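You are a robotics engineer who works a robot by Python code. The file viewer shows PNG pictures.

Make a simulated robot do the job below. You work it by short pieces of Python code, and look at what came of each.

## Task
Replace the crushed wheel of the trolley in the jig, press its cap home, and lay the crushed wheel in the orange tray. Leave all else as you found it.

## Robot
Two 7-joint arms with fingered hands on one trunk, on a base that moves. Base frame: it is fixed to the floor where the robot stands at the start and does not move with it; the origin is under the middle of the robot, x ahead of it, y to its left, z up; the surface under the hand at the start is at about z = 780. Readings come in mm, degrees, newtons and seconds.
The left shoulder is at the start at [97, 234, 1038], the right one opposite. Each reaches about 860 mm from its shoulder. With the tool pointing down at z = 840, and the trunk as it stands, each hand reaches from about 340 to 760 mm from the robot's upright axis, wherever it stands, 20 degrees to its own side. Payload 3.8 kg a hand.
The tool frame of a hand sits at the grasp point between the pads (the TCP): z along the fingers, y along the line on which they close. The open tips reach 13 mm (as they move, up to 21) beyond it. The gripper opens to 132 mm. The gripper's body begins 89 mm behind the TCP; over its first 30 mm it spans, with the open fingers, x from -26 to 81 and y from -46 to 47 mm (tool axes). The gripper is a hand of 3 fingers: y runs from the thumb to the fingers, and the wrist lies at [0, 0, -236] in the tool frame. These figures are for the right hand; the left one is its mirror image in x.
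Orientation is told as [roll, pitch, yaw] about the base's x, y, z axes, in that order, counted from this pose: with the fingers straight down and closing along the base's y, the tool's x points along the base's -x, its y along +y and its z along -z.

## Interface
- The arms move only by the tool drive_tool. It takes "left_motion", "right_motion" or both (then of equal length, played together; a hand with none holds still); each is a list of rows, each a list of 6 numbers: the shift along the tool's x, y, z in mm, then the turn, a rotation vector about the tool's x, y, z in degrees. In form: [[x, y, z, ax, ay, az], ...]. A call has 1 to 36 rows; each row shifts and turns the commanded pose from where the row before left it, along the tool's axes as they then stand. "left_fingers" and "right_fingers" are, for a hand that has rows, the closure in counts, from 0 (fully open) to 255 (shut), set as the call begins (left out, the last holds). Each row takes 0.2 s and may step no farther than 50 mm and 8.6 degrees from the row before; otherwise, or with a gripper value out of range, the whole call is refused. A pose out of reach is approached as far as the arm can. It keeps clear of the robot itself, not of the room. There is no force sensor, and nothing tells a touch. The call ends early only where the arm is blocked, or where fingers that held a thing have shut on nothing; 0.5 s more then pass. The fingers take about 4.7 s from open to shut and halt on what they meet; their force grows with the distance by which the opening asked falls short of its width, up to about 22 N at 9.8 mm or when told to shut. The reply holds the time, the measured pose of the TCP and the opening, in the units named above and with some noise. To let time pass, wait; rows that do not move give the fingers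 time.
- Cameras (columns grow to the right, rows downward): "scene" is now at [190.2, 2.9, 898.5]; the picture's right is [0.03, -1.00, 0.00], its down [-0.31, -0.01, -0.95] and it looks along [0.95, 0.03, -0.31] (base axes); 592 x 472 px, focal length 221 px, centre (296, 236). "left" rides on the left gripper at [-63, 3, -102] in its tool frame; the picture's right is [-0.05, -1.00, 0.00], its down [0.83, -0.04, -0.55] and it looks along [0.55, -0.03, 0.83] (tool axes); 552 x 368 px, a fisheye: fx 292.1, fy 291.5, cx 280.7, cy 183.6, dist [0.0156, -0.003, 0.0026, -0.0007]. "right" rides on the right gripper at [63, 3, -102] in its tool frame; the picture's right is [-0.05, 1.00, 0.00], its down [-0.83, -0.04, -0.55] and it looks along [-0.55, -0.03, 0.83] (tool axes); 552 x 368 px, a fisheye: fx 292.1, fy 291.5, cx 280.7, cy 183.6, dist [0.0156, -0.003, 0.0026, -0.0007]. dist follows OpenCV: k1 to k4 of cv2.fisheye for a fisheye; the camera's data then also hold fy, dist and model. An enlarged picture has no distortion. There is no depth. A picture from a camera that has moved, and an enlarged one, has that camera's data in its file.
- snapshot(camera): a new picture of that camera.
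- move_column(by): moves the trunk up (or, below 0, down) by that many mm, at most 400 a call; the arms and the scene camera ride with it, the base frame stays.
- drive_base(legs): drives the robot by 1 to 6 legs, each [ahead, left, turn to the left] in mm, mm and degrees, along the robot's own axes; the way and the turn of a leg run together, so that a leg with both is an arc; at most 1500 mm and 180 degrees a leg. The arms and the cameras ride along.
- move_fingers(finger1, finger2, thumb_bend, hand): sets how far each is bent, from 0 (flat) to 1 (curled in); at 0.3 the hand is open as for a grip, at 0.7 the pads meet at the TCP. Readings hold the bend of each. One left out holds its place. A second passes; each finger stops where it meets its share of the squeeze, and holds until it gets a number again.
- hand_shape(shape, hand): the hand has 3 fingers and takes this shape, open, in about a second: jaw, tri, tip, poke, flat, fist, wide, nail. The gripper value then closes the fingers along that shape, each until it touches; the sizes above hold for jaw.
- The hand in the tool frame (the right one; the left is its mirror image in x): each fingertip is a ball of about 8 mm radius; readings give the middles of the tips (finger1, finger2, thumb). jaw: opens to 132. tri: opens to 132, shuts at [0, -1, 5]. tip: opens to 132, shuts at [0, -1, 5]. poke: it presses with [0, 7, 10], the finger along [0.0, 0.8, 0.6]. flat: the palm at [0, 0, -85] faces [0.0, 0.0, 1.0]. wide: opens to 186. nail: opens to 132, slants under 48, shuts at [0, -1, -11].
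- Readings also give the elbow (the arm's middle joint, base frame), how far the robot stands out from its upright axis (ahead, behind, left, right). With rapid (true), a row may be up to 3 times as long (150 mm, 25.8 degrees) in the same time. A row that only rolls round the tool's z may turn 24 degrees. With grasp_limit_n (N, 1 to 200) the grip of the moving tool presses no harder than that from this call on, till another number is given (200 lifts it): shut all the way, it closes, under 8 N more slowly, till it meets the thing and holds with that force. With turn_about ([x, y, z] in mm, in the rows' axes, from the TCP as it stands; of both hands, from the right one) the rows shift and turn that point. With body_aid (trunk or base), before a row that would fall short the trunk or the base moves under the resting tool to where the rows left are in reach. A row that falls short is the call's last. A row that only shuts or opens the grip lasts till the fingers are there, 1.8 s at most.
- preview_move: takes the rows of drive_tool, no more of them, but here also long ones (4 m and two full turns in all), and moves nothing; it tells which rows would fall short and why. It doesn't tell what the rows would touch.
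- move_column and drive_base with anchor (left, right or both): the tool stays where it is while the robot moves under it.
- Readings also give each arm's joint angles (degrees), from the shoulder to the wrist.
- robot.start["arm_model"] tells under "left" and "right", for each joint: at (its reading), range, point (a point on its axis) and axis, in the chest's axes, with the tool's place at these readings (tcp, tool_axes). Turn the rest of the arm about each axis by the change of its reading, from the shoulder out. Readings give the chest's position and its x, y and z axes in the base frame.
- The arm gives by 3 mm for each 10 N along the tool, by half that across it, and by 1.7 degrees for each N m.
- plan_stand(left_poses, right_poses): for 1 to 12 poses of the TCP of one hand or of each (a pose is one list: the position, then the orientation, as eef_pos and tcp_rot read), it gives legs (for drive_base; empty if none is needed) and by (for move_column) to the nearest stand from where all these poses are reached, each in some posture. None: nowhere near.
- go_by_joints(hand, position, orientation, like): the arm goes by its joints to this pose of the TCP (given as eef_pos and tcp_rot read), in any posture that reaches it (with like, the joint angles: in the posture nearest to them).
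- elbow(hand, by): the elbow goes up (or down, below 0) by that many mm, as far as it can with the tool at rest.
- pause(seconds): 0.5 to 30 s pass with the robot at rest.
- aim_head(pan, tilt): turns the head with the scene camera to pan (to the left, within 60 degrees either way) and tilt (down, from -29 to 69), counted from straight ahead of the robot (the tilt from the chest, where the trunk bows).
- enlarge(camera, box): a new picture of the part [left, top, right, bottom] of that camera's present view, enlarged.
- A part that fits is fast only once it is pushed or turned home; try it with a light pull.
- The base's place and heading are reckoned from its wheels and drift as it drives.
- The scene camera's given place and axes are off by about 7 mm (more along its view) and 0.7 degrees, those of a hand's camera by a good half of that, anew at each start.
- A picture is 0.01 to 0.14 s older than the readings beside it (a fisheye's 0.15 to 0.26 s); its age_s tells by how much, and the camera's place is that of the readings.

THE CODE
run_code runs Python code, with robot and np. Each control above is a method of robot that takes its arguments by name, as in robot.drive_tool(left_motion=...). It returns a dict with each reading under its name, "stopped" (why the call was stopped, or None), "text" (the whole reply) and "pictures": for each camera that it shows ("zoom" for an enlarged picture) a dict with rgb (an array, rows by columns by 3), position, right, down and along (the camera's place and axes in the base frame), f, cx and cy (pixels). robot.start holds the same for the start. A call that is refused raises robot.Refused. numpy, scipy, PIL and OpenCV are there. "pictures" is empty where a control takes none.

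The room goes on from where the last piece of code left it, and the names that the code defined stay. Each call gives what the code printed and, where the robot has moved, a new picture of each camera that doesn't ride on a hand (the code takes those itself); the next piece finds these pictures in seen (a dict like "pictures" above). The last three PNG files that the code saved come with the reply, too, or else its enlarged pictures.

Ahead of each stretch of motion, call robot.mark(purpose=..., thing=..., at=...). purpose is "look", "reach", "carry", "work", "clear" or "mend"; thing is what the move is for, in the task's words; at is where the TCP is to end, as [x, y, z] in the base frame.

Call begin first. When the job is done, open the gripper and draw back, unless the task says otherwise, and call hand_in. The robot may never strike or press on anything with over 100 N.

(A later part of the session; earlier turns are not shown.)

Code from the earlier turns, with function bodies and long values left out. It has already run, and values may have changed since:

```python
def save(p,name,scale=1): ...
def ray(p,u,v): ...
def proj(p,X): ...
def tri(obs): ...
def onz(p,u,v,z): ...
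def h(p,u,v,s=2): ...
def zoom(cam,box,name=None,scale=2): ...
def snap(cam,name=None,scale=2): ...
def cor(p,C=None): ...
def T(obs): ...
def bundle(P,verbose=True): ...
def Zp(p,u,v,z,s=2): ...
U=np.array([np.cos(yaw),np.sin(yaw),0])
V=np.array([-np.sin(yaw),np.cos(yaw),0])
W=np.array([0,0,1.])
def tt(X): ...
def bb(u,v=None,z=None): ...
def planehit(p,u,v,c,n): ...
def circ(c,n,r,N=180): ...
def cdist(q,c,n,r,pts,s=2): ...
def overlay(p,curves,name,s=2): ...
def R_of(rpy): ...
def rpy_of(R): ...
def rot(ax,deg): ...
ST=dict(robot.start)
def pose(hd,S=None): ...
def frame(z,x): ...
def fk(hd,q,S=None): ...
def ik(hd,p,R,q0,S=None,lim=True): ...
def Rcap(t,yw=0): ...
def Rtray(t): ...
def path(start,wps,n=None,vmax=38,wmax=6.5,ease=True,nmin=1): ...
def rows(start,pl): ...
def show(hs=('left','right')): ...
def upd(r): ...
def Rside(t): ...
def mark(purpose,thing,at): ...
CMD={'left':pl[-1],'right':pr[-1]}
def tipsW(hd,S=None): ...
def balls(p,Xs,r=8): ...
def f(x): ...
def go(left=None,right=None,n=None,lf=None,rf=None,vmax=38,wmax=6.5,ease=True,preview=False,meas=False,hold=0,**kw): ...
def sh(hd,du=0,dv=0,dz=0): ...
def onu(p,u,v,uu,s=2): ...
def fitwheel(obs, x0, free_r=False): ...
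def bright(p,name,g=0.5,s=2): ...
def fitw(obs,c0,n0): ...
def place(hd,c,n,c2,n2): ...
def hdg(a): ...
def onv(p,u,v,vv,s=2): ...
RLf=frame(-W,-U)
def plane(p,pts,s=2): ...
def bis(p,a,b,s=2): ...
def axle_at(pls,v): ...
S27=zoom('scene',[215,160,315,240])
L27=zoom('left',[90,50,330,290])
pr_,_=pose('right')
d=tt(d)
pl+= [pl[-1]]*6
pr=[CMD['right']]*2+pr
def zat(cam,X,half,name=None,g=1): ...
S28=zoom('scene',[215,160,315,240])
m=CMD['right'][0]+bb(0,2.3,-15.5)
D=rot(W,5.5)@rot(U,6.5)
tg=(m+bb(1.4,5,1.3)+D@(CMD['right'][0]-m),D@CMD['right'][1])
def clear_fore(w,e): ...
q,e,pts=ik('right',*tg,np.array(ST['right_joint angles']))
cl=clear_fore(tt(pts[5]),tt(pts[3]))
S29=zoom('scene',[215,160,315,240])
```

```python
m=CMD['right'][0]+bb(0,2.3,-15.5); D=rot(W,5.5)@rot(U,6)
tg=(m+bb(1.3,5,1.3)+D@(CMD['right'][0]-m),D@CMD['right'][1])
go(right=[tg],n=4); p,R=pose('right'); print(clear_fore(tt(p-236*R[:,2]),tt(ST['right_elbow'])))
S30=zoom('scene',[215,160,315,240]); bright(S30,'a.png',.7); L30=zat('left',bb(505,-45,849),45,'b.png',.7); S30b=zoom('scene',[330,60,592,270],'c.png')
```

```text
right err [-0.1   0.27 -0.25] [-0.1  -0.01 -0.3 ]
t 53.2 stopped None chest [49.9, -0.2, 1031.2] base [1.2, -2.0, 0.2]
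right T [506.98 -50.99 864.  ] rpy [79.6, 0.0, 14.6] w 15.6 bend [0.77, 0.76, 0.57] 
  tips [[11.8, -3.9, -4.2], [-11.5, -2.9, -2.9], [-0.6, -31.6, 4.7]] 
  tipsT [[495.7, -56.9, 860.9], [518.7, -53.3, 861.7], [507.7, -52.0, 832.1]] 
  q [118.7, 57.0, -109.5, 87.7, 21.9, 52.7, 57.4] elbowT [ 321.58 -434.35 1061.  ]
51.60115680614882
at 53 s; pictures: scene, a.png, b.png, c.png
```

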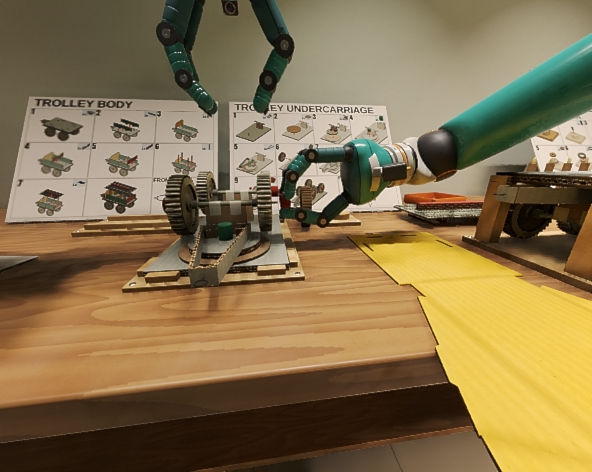

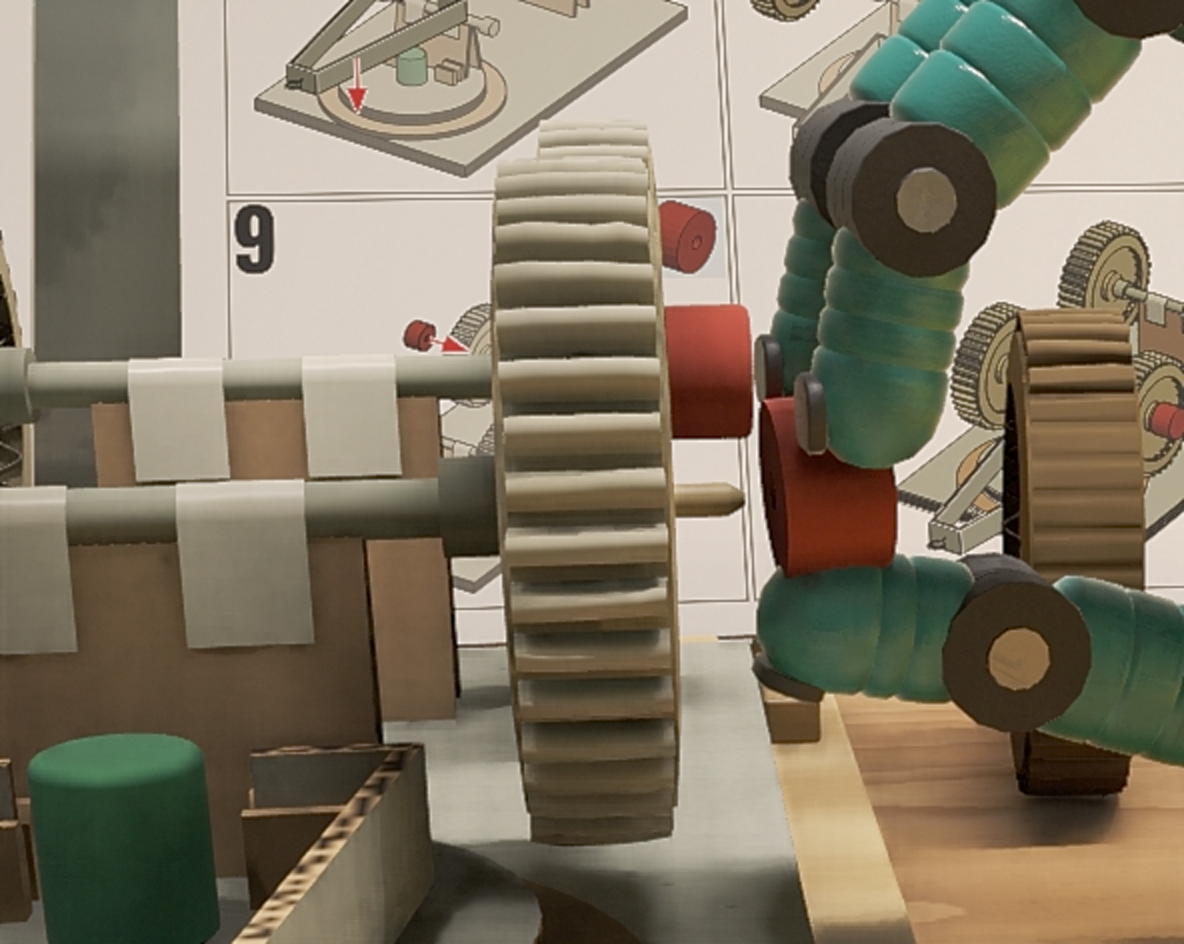

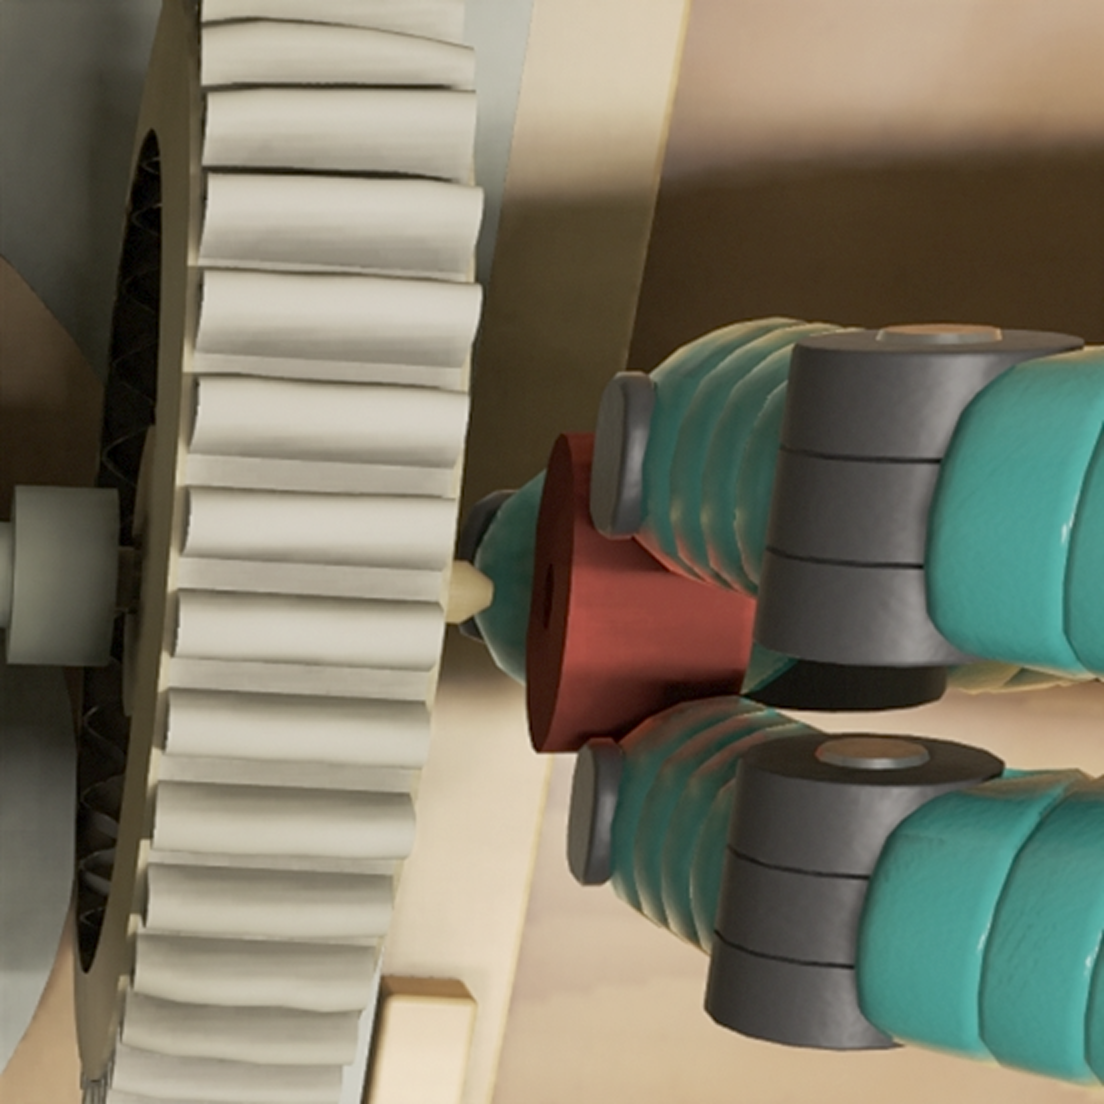

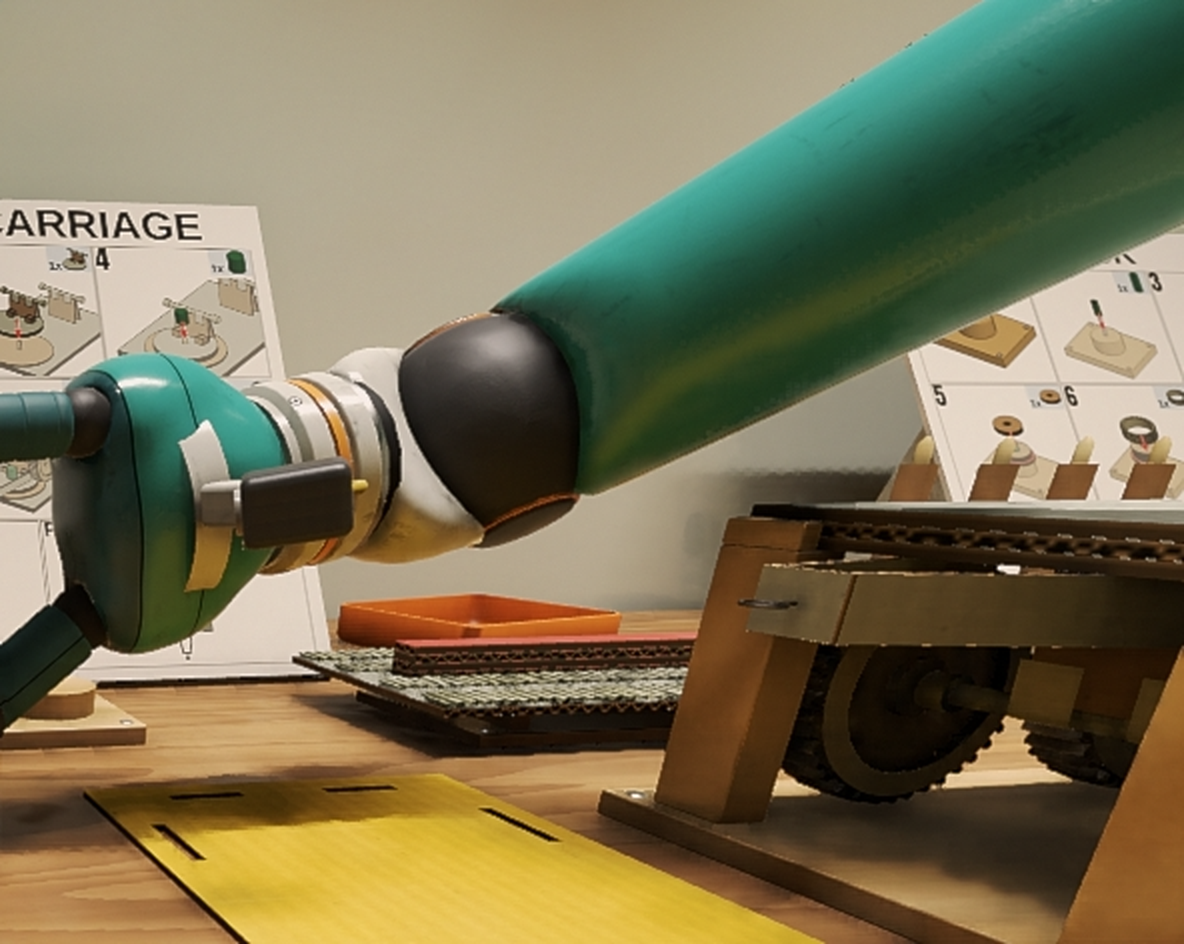

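```python
go(right=[sh('right',-0.2,1,-1.3),sh('right',-0.2,3.5,-1.3)],n=2)
S31=zoom('scene',[215,160,315,240]); bright(S31,'a.png',.7); L31=zat('left',bb(505,-45,849),45,'b.png',.7)
```

```text
right err [-0.98  0.7  -0.35] [-0.1  -0.01 -0.4 ]
t 54.1 stopped None chest [49.9, -0.2, 1031.2] base [1.2, -2.0, 0.2]
right T [505.91 -47.06 862.6 ] rpy [79.6, 0.0, 14.5] w 15.6 bend [0.77, 0.76, 0.57] 
  tips [[11.8, -3.9, -4.2], [-11.5, -2.9, -2.9], [-0.6, -31.6, 4.7]] 
  tipsT [[494.6, -52.9, 859.5], [517.7, -49.4, 860.3], [506.6, -48.1, 830.7]] 
  q [118.6, 56.6, -109.3, 87.9, 22.0, 52.1, 57.3] elbowT [ 321.64 -436.39 1060.5 ]
at 54 s; pictures: scene, a.png, b.png
```

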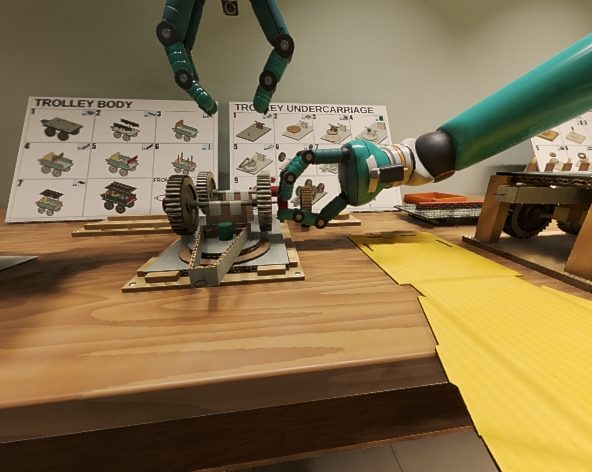

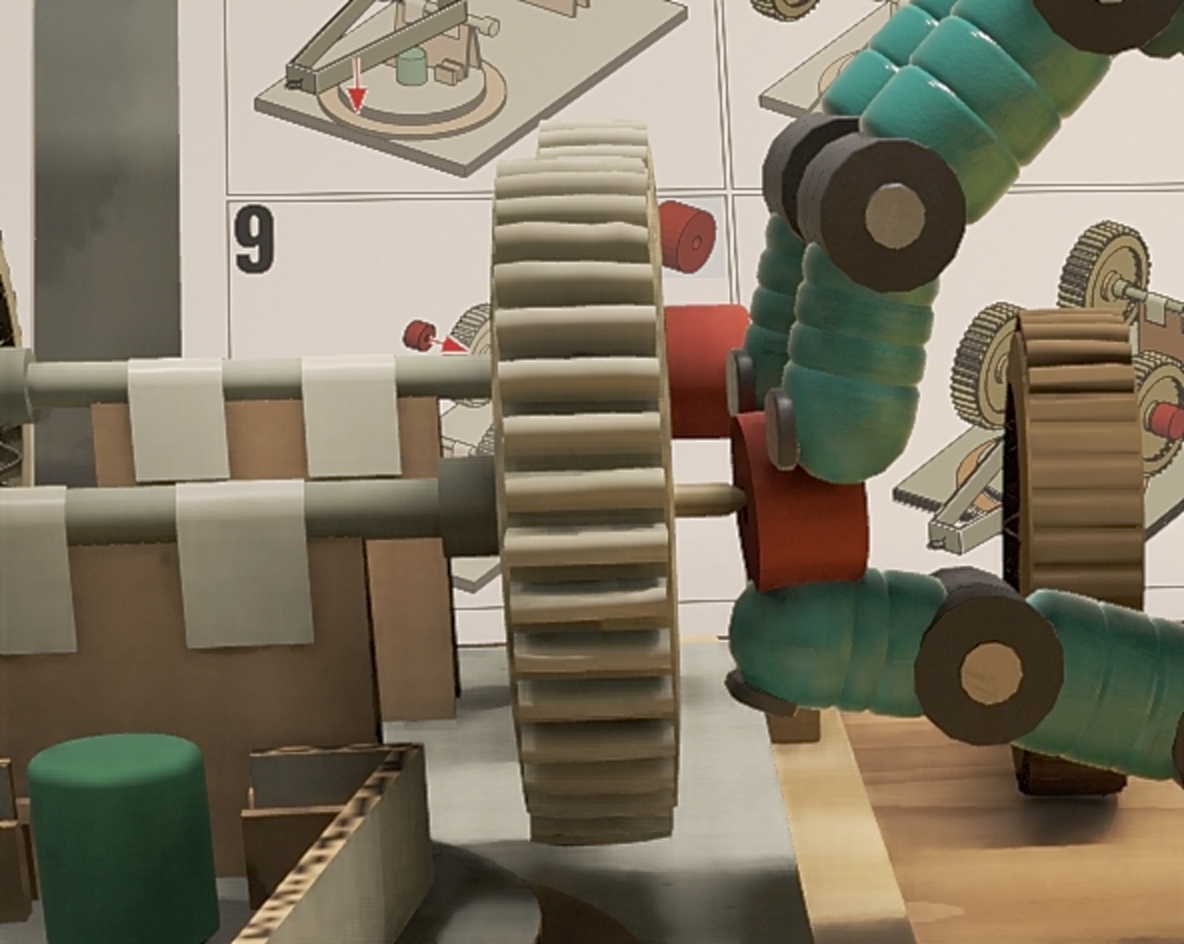

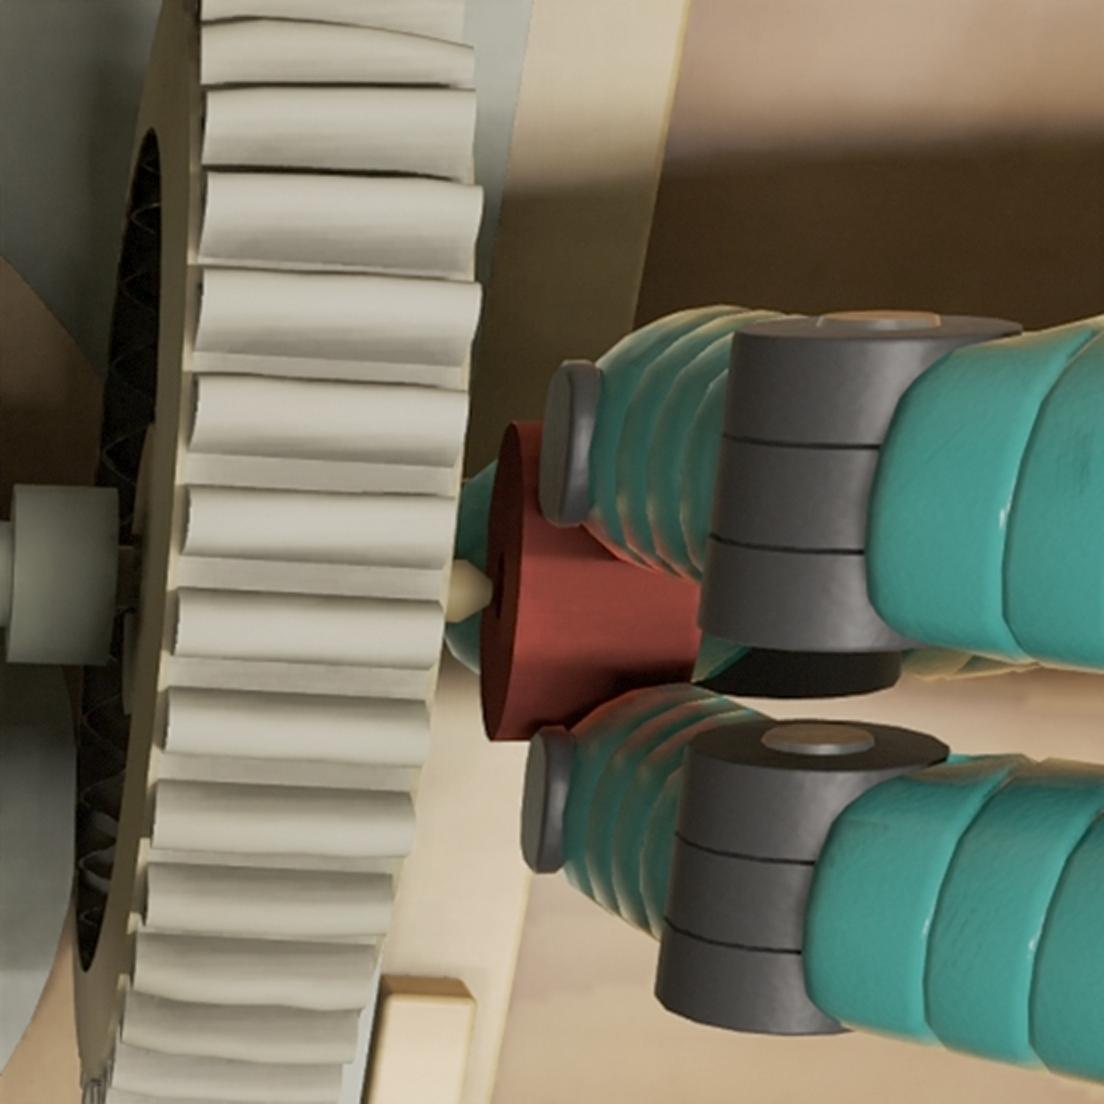

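```python
mark('work','cap',pose('right')[0]+9*V)
go(right=[sh('right',-0.5,1.5,0.4),sh('right',-0.6,7.5,0.4)],n=5,ease=False)
S32=zoom('scene',[215,160,315,240]); bright(S32,'a.png',.7); L32=zat('left',bb(505,-45,849),45,'b.png',.7); R32=zoom('right',[150,70,320,240],'c.png')
```

```text
right err [ 0.39 -0.34 -0.95] [-0.1  -0.01 -0.4 ]
t 55.3 stopped None chest [49.9, -0.2, 1031.3] base [1.2, -2.0, 0.2]
right T [506.67 -40.6  862.4 ] rpy [79.6, 0.0, 14.5] w 15.6 bend [0.77, 0.76, 0.57] 
  tips [[11.8, -3.9, -4.2], [-11.5, -2.9, -2.9], [-0.6, -31.6, 4.7]] 
  tipsT [[495.3, -46.5, 859.3], [518.4, -42.9, 860.1], [507.4, -41.6, 830.5]] 
  q [118.5, 56.0, -109.0, 87.9, 22.2, 51.4, 57.4] elbowT [ 324.29 -431.46 1058.3 ]
at 55 s; pictures: scene, a.png, b.png, c.png
```

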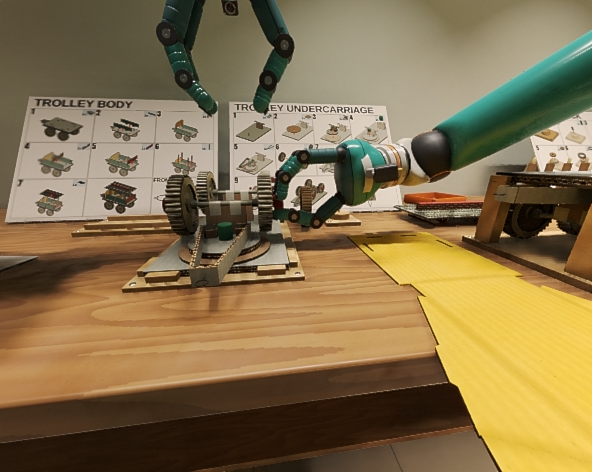

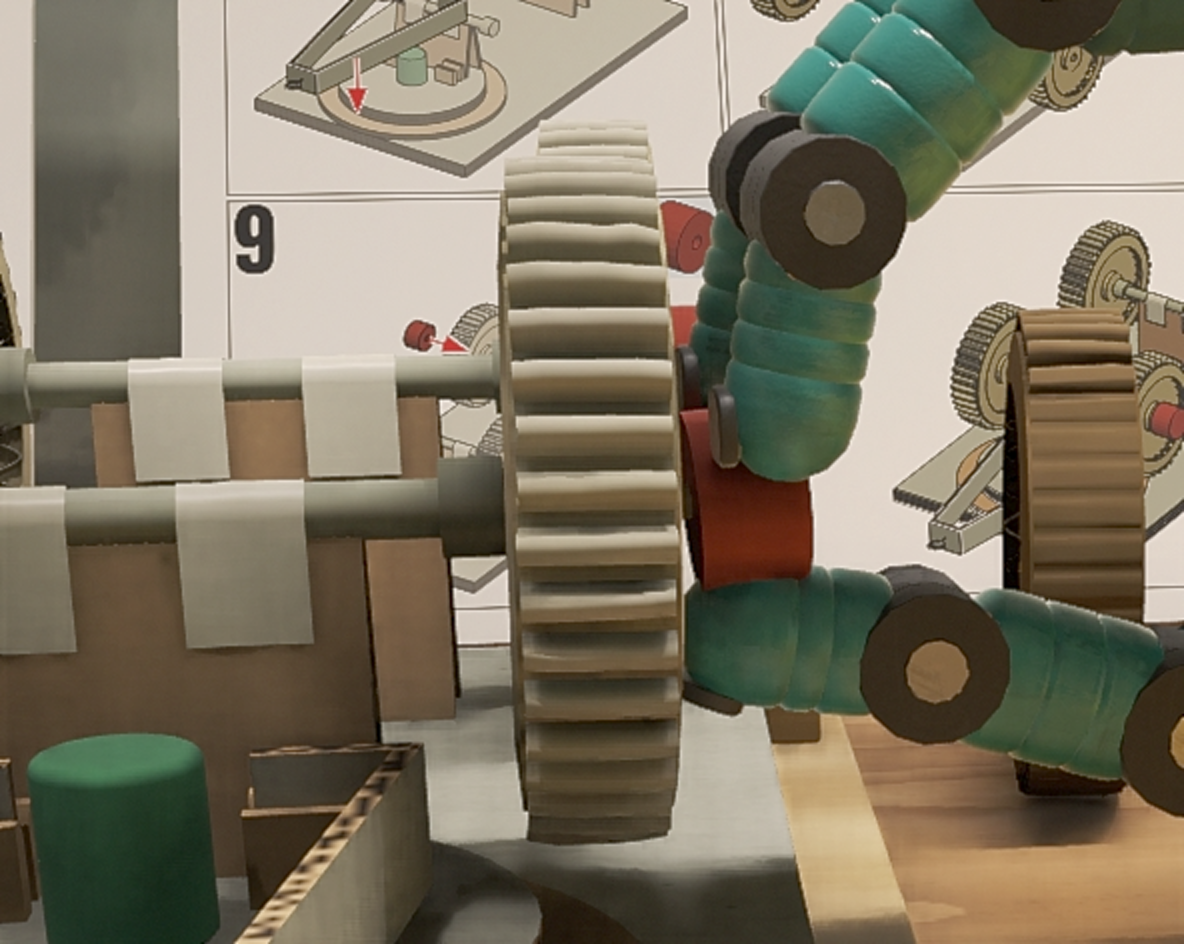

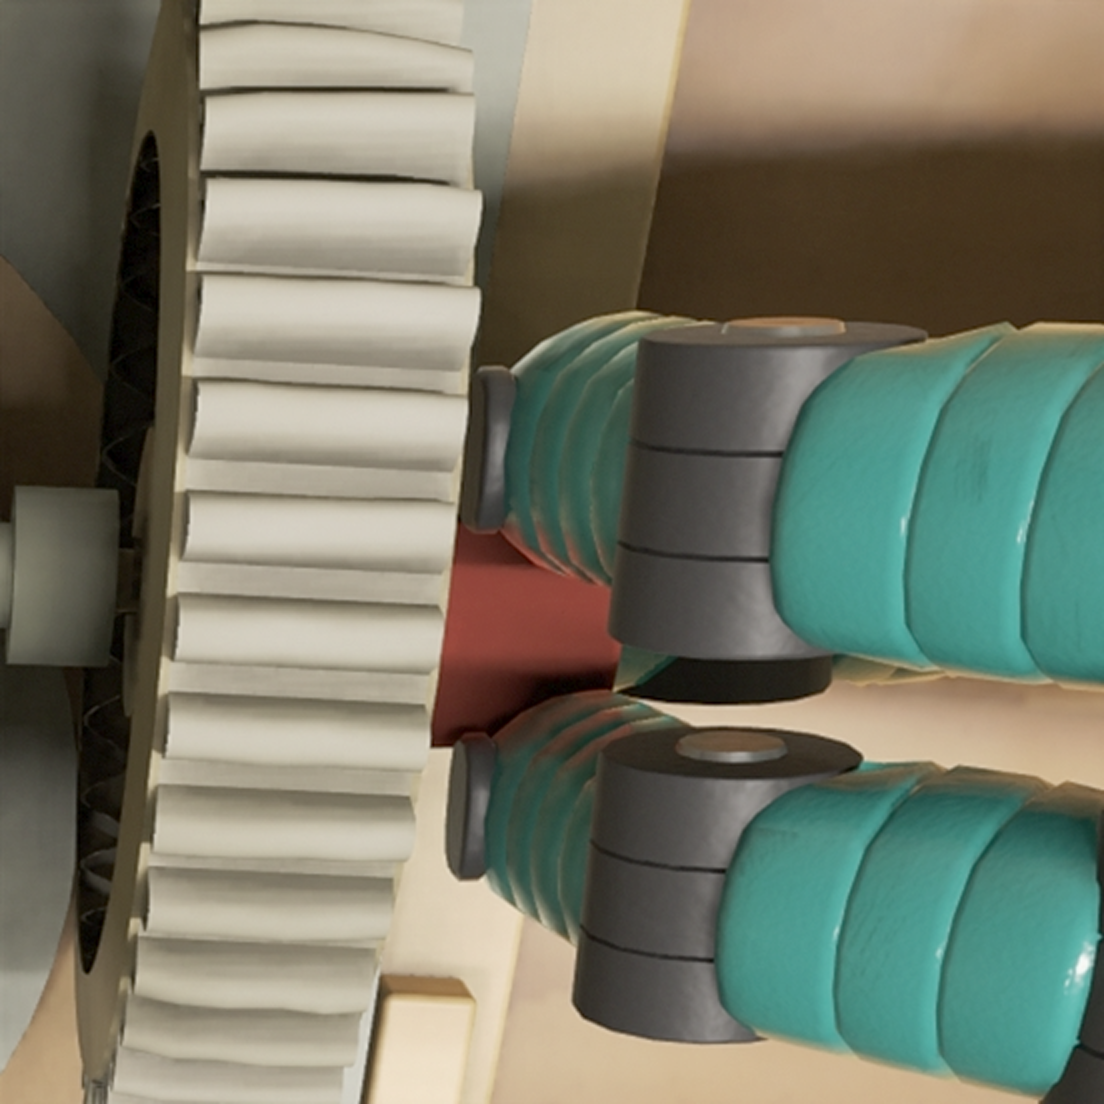

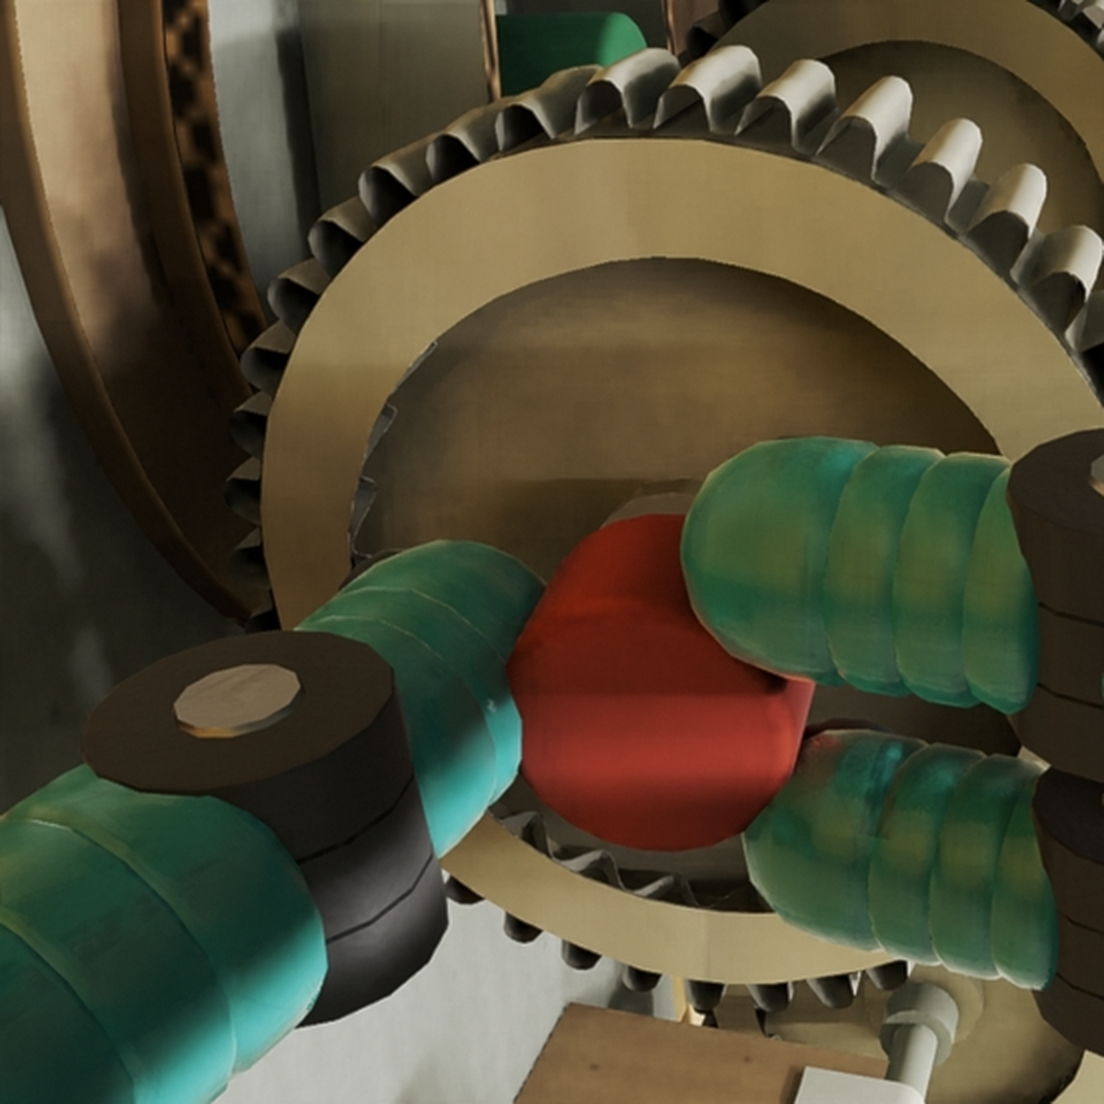

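```python
m=CMD['right'][0]+bb(0,1,-15); D=rot(W,-2.5)@rot(U,-2.5)
tg=(m+bb(0,3.5,0.2)+D@(CMD['right'][0]-m),D@CMD['right'][1])
go(right=[tg],n=4,ease=False)
S33=zoom('scene',[215,160,315,240]); bright(S33,'a.png',.7); L33=zat('left',bb(505,-45,849),45,'b.png',.7); R33=zoom('right',[150,70,320,240],'c.png')
```

```text
right err [ 1.96 -0.6  -0.28] [-0.32  0.14  0.01]
t 56.5 stopped None chest [49.9, -0.4, 1031.3] base [1.2, -2.0, 0.2]
right T [508.23 -36.7  863.3 ] rpy [76.9, 0.4, 12.4] w 15.5 bend [0.77, 0.76, 0.57] 
  tips [[11.8, -3.9, -4.2], [-11.5, -2.9, -2.9], [-0.6, -31.6, 4.7]] 
  tipsT [[496.7, -42.3, 860.5], [519.9, -39.6, 861.1], [508.7, -39.3, 831.5]] 
  q [120.5, 56.8, -109.8, 90.7, 22.0, 46.7, 58.8] elbowT [ 322.38 -430.13 1068.6 ]
at 56 s; pictures: scene, a.png, b.png, c.png
```

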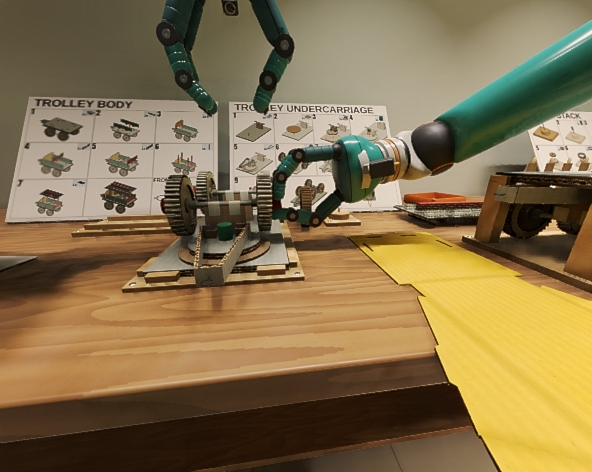

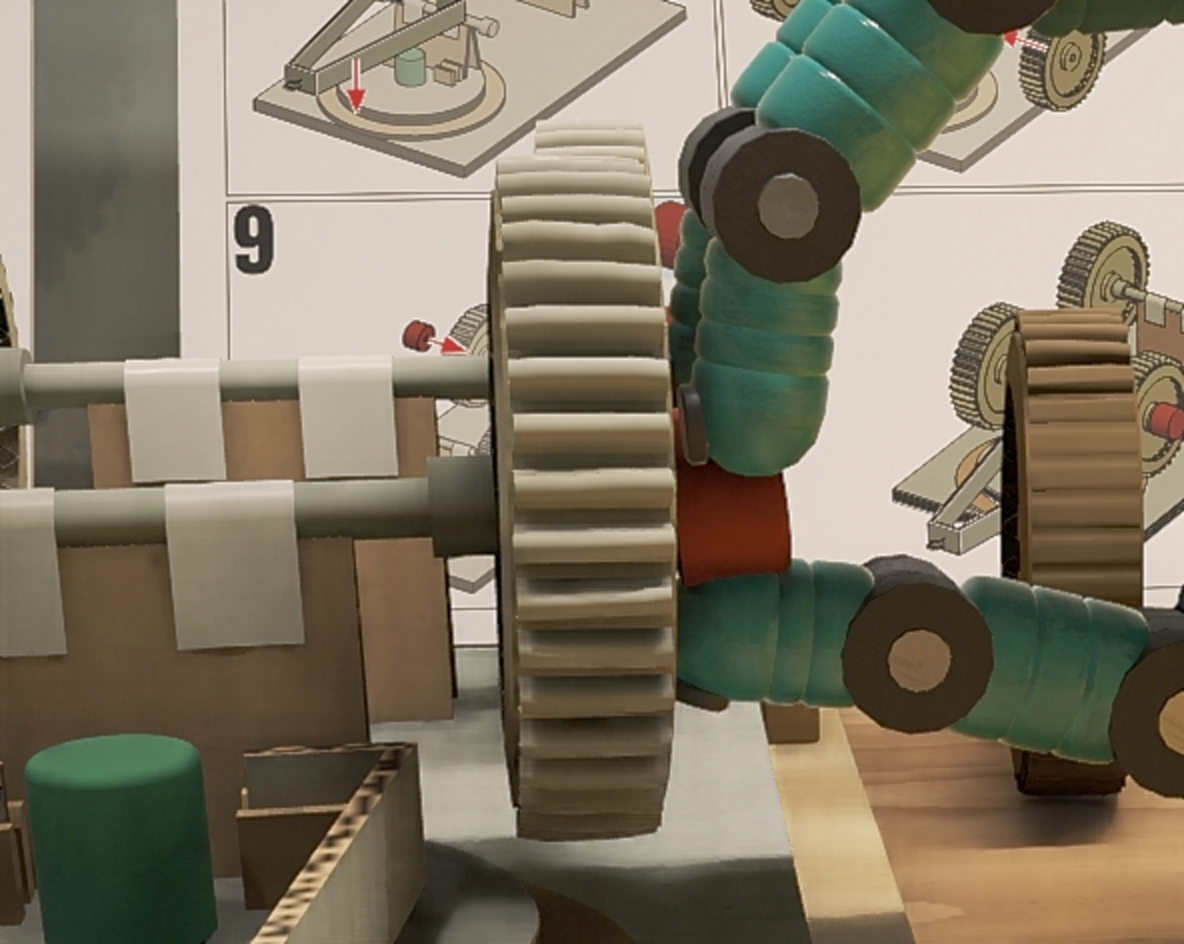

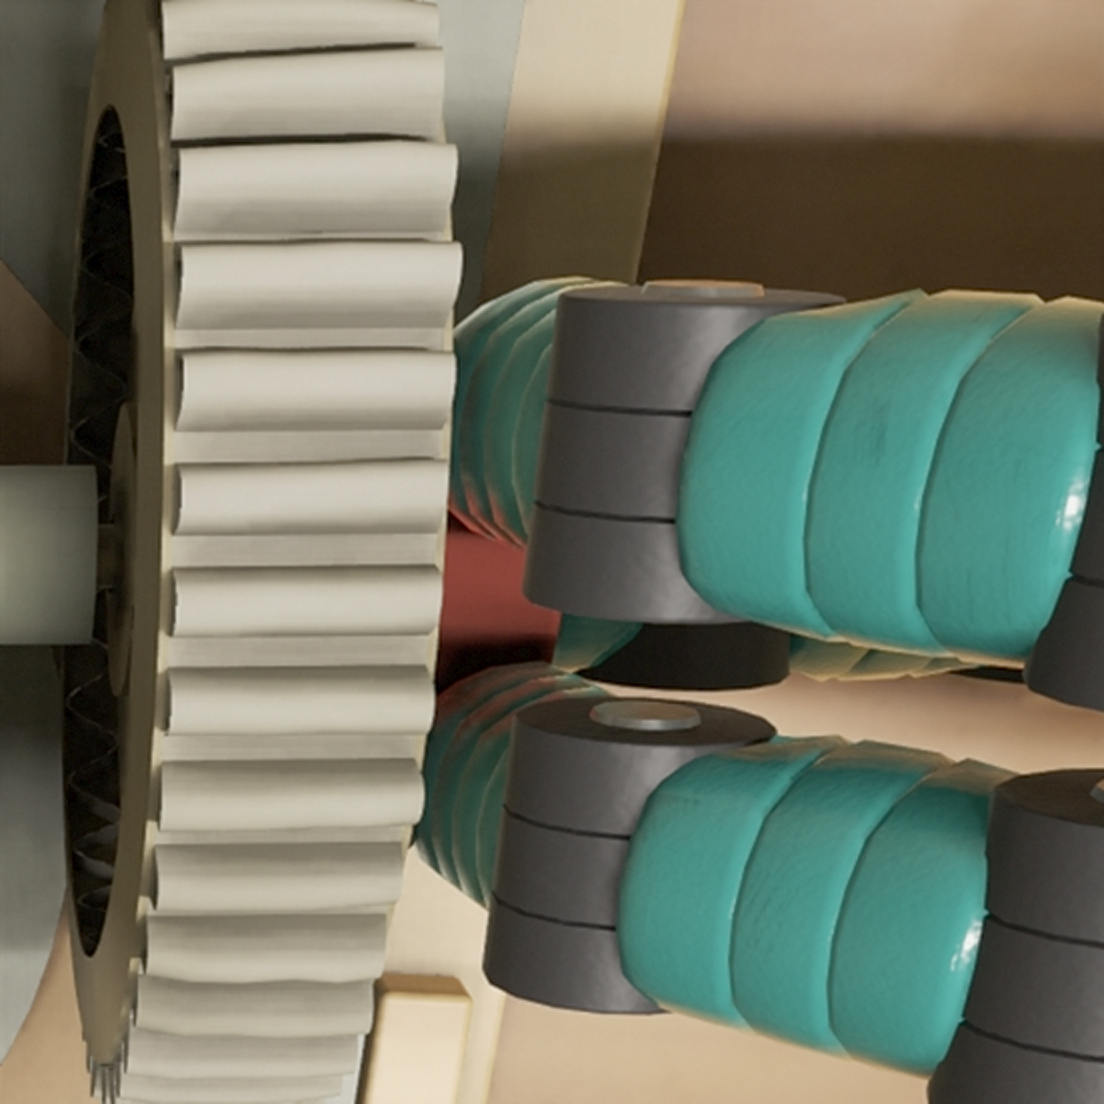

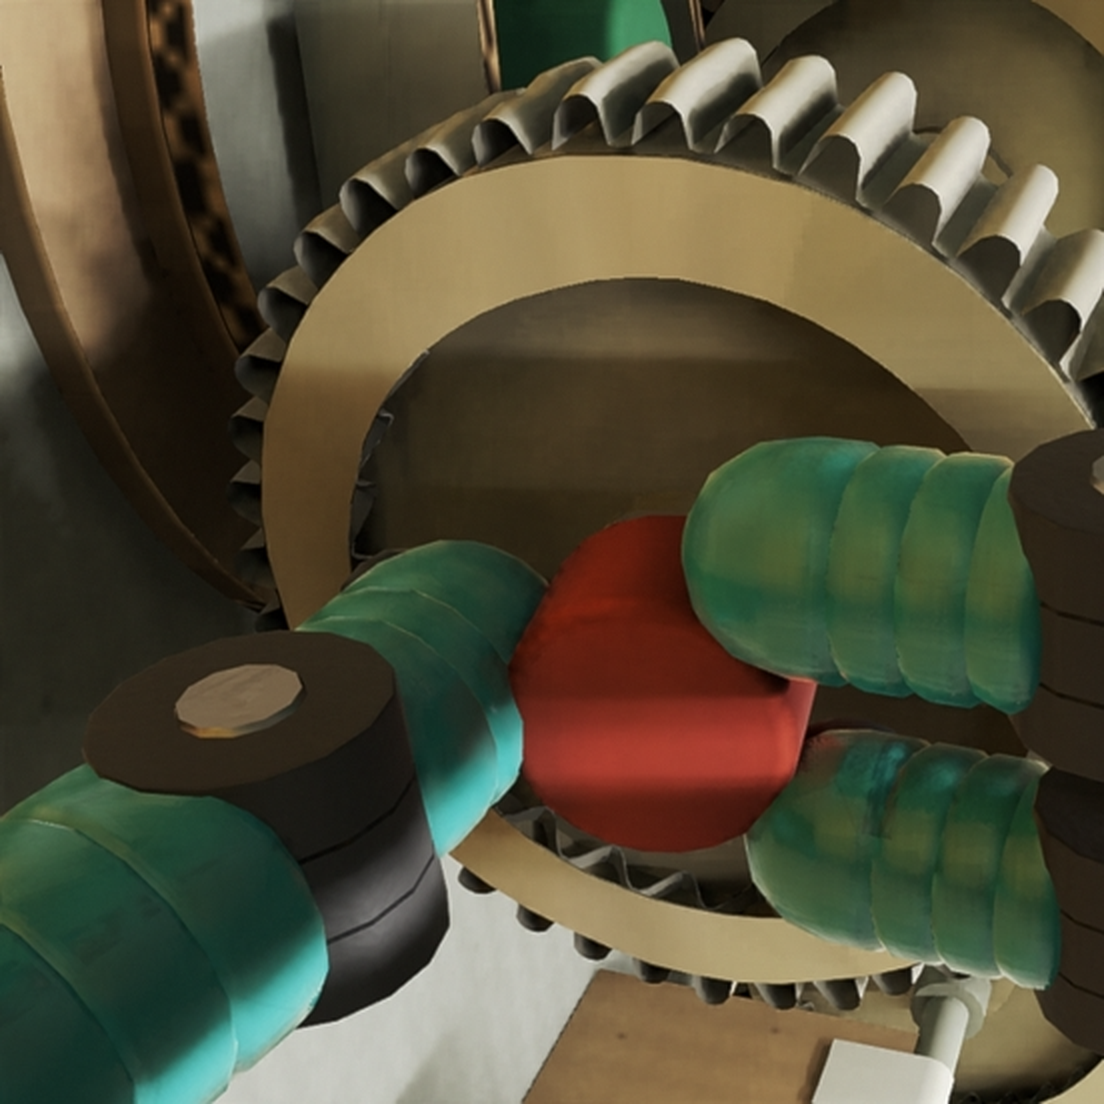

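```python
upd(robot.move_fingers(finger1=0.765,finger2=0.765,thumb_bend=0.52,hand='right')); show(['right'])
S34=zoom('scene',[215,160,315,240]); bright(S34,'a.png',.7); L34=zat('left',bb(505,-45,849),45,'b.png',.7); R34=zoom('right',[150,70,320,240],'c.png')
```

```text
t 57.8 stopped None chest [49.9, -0.2, 1031.2] base [1.2, -2.0, 0.2]
right T [507.24 -34.71 862.2 ] rpy [76.8, 0.4, 12.4] w 21.4 bend [0.77, 0.76, 0.53] 
  tips [[12.2, -3.7, -5.2], [-11.1, -0.7, -2.9], [0.2, -37.6, 4.0]] 
  tipsT [[495.4, -41.3, 859.9], [518.5, -37.1, 862.1], [507.0, -39.4, 824.7]] 
  q [120.4, 56.8, -109.8, 90.8, 22.0, 46.6, 58.8] elbowT [ 322.4  -431.85 1071.  ]
at 58 s; pictures: scene, a.png, b.png, c.png
```

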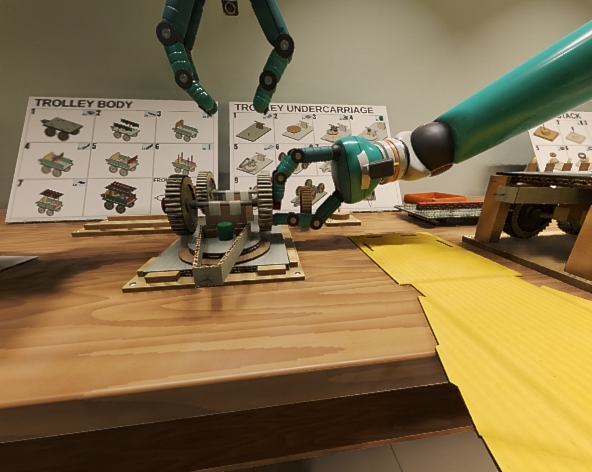

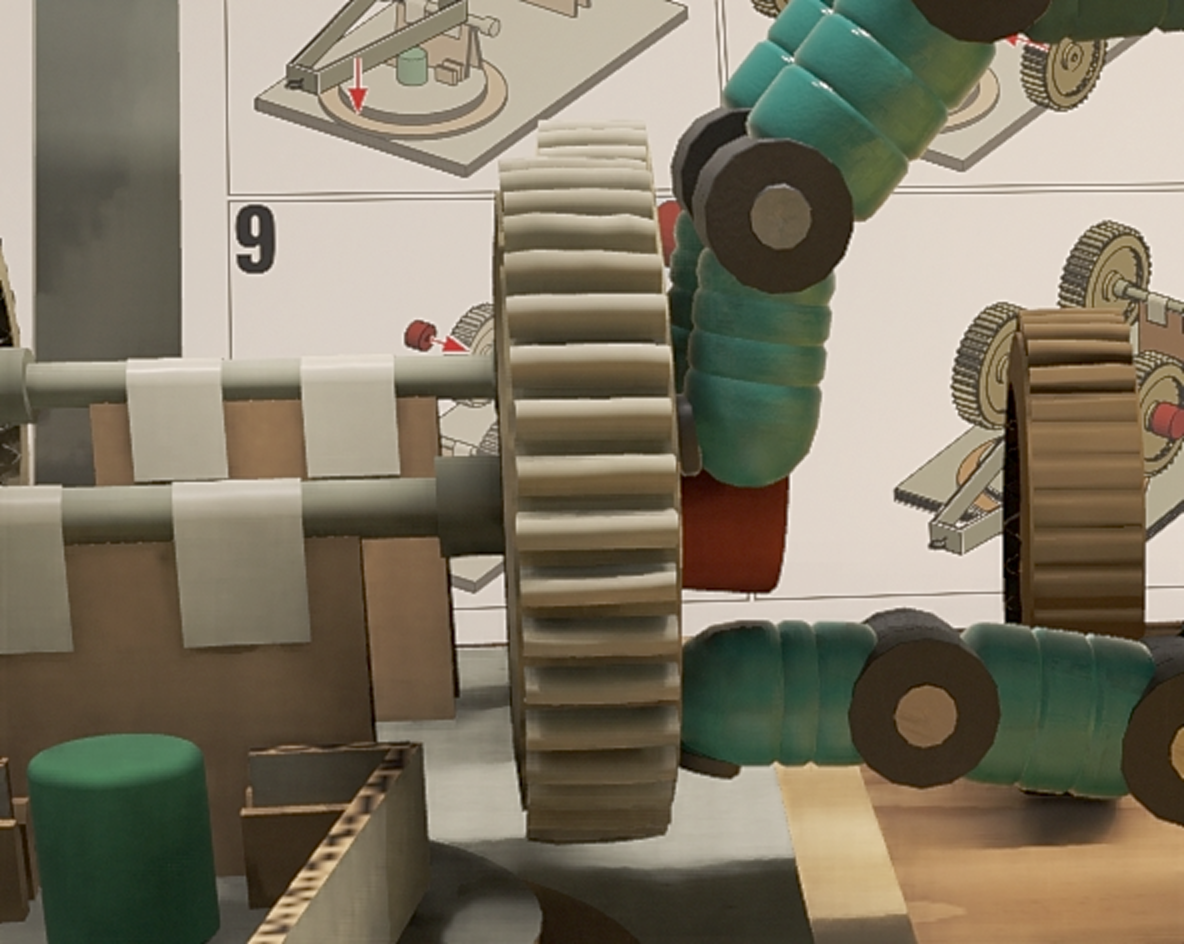

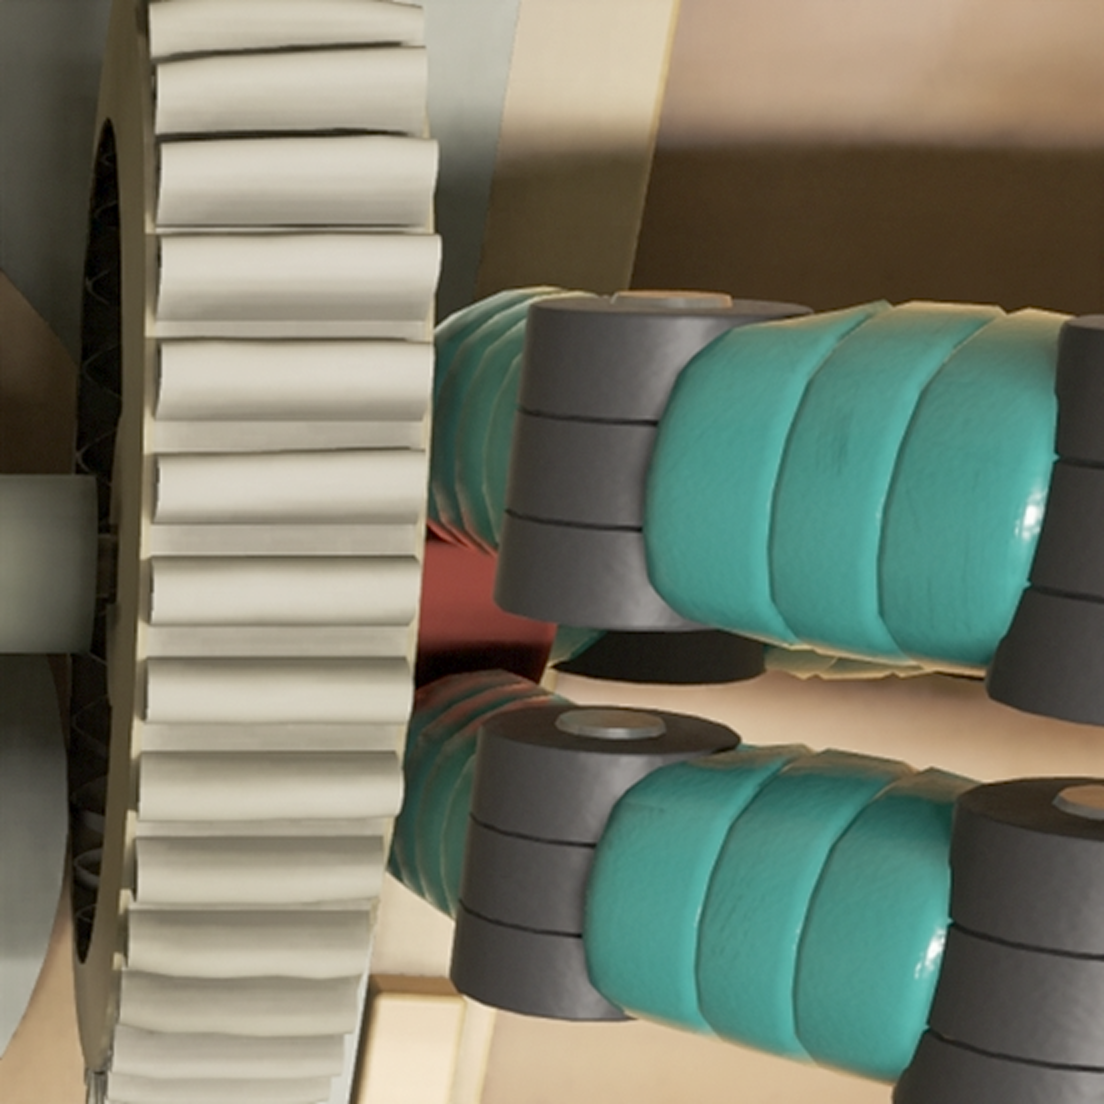

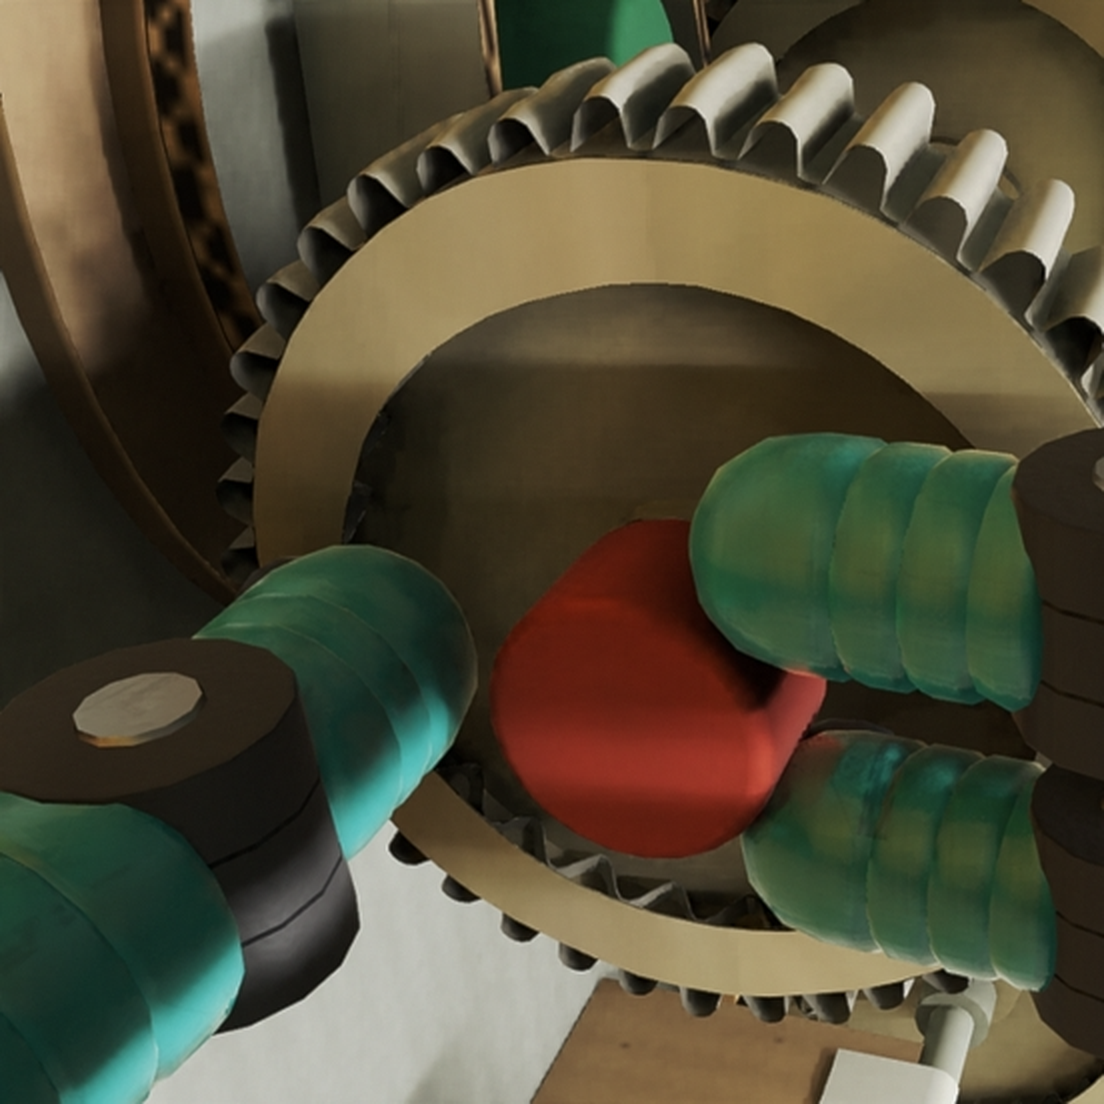

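```python
pr=[sh('right',-0.5,-0.3,2.0)]; pr+=path(pr[0],[sh('right',-1,-15,2.5),sh('right',-1.2,-19,12),sh('right',-1.2,-17.5,22.3)],6)
upd(robot.drive_tool(right_motion=rows(CMD['right'],pr))); CMD['right']=pr[-1]; show(['right'])
S35=zoom('scene',[215,160,315,240]); bright(S35,'a.png',.7); L35=zat('left',bb(505,-45,849),45,'b.png',.7); R35=zoom('right',[130,50,300,220],'c.png')
```

```text
t 59.6 stopped None chest [49.5, 0.0, 1033.4] base [1.2, -2.0, 0.2]
right T [505.7  -53.21 885.5 ] rpy [76.8, 0.4, 12.4] w 23.4 bend [0.76, 0.76, 0.52] 
  tips [[12.6, -3.4, -2.2], [-11.1, -3.6, -3.6], [0.2, -37.6, 4.0]] 
  tipsT [[493.3, -56.8, 882.8], [517.0, -56.9, 882.7], [505.5, -57.9, 848.0]] 
  q [123.0, 59.9, -111.1, 92.3, 21.7, 48.5, 60.5] elbowT [ 311.74 -444.18 1087.3 ]
at 60 s; pictures: scene, a.png, b.png, c.png
```

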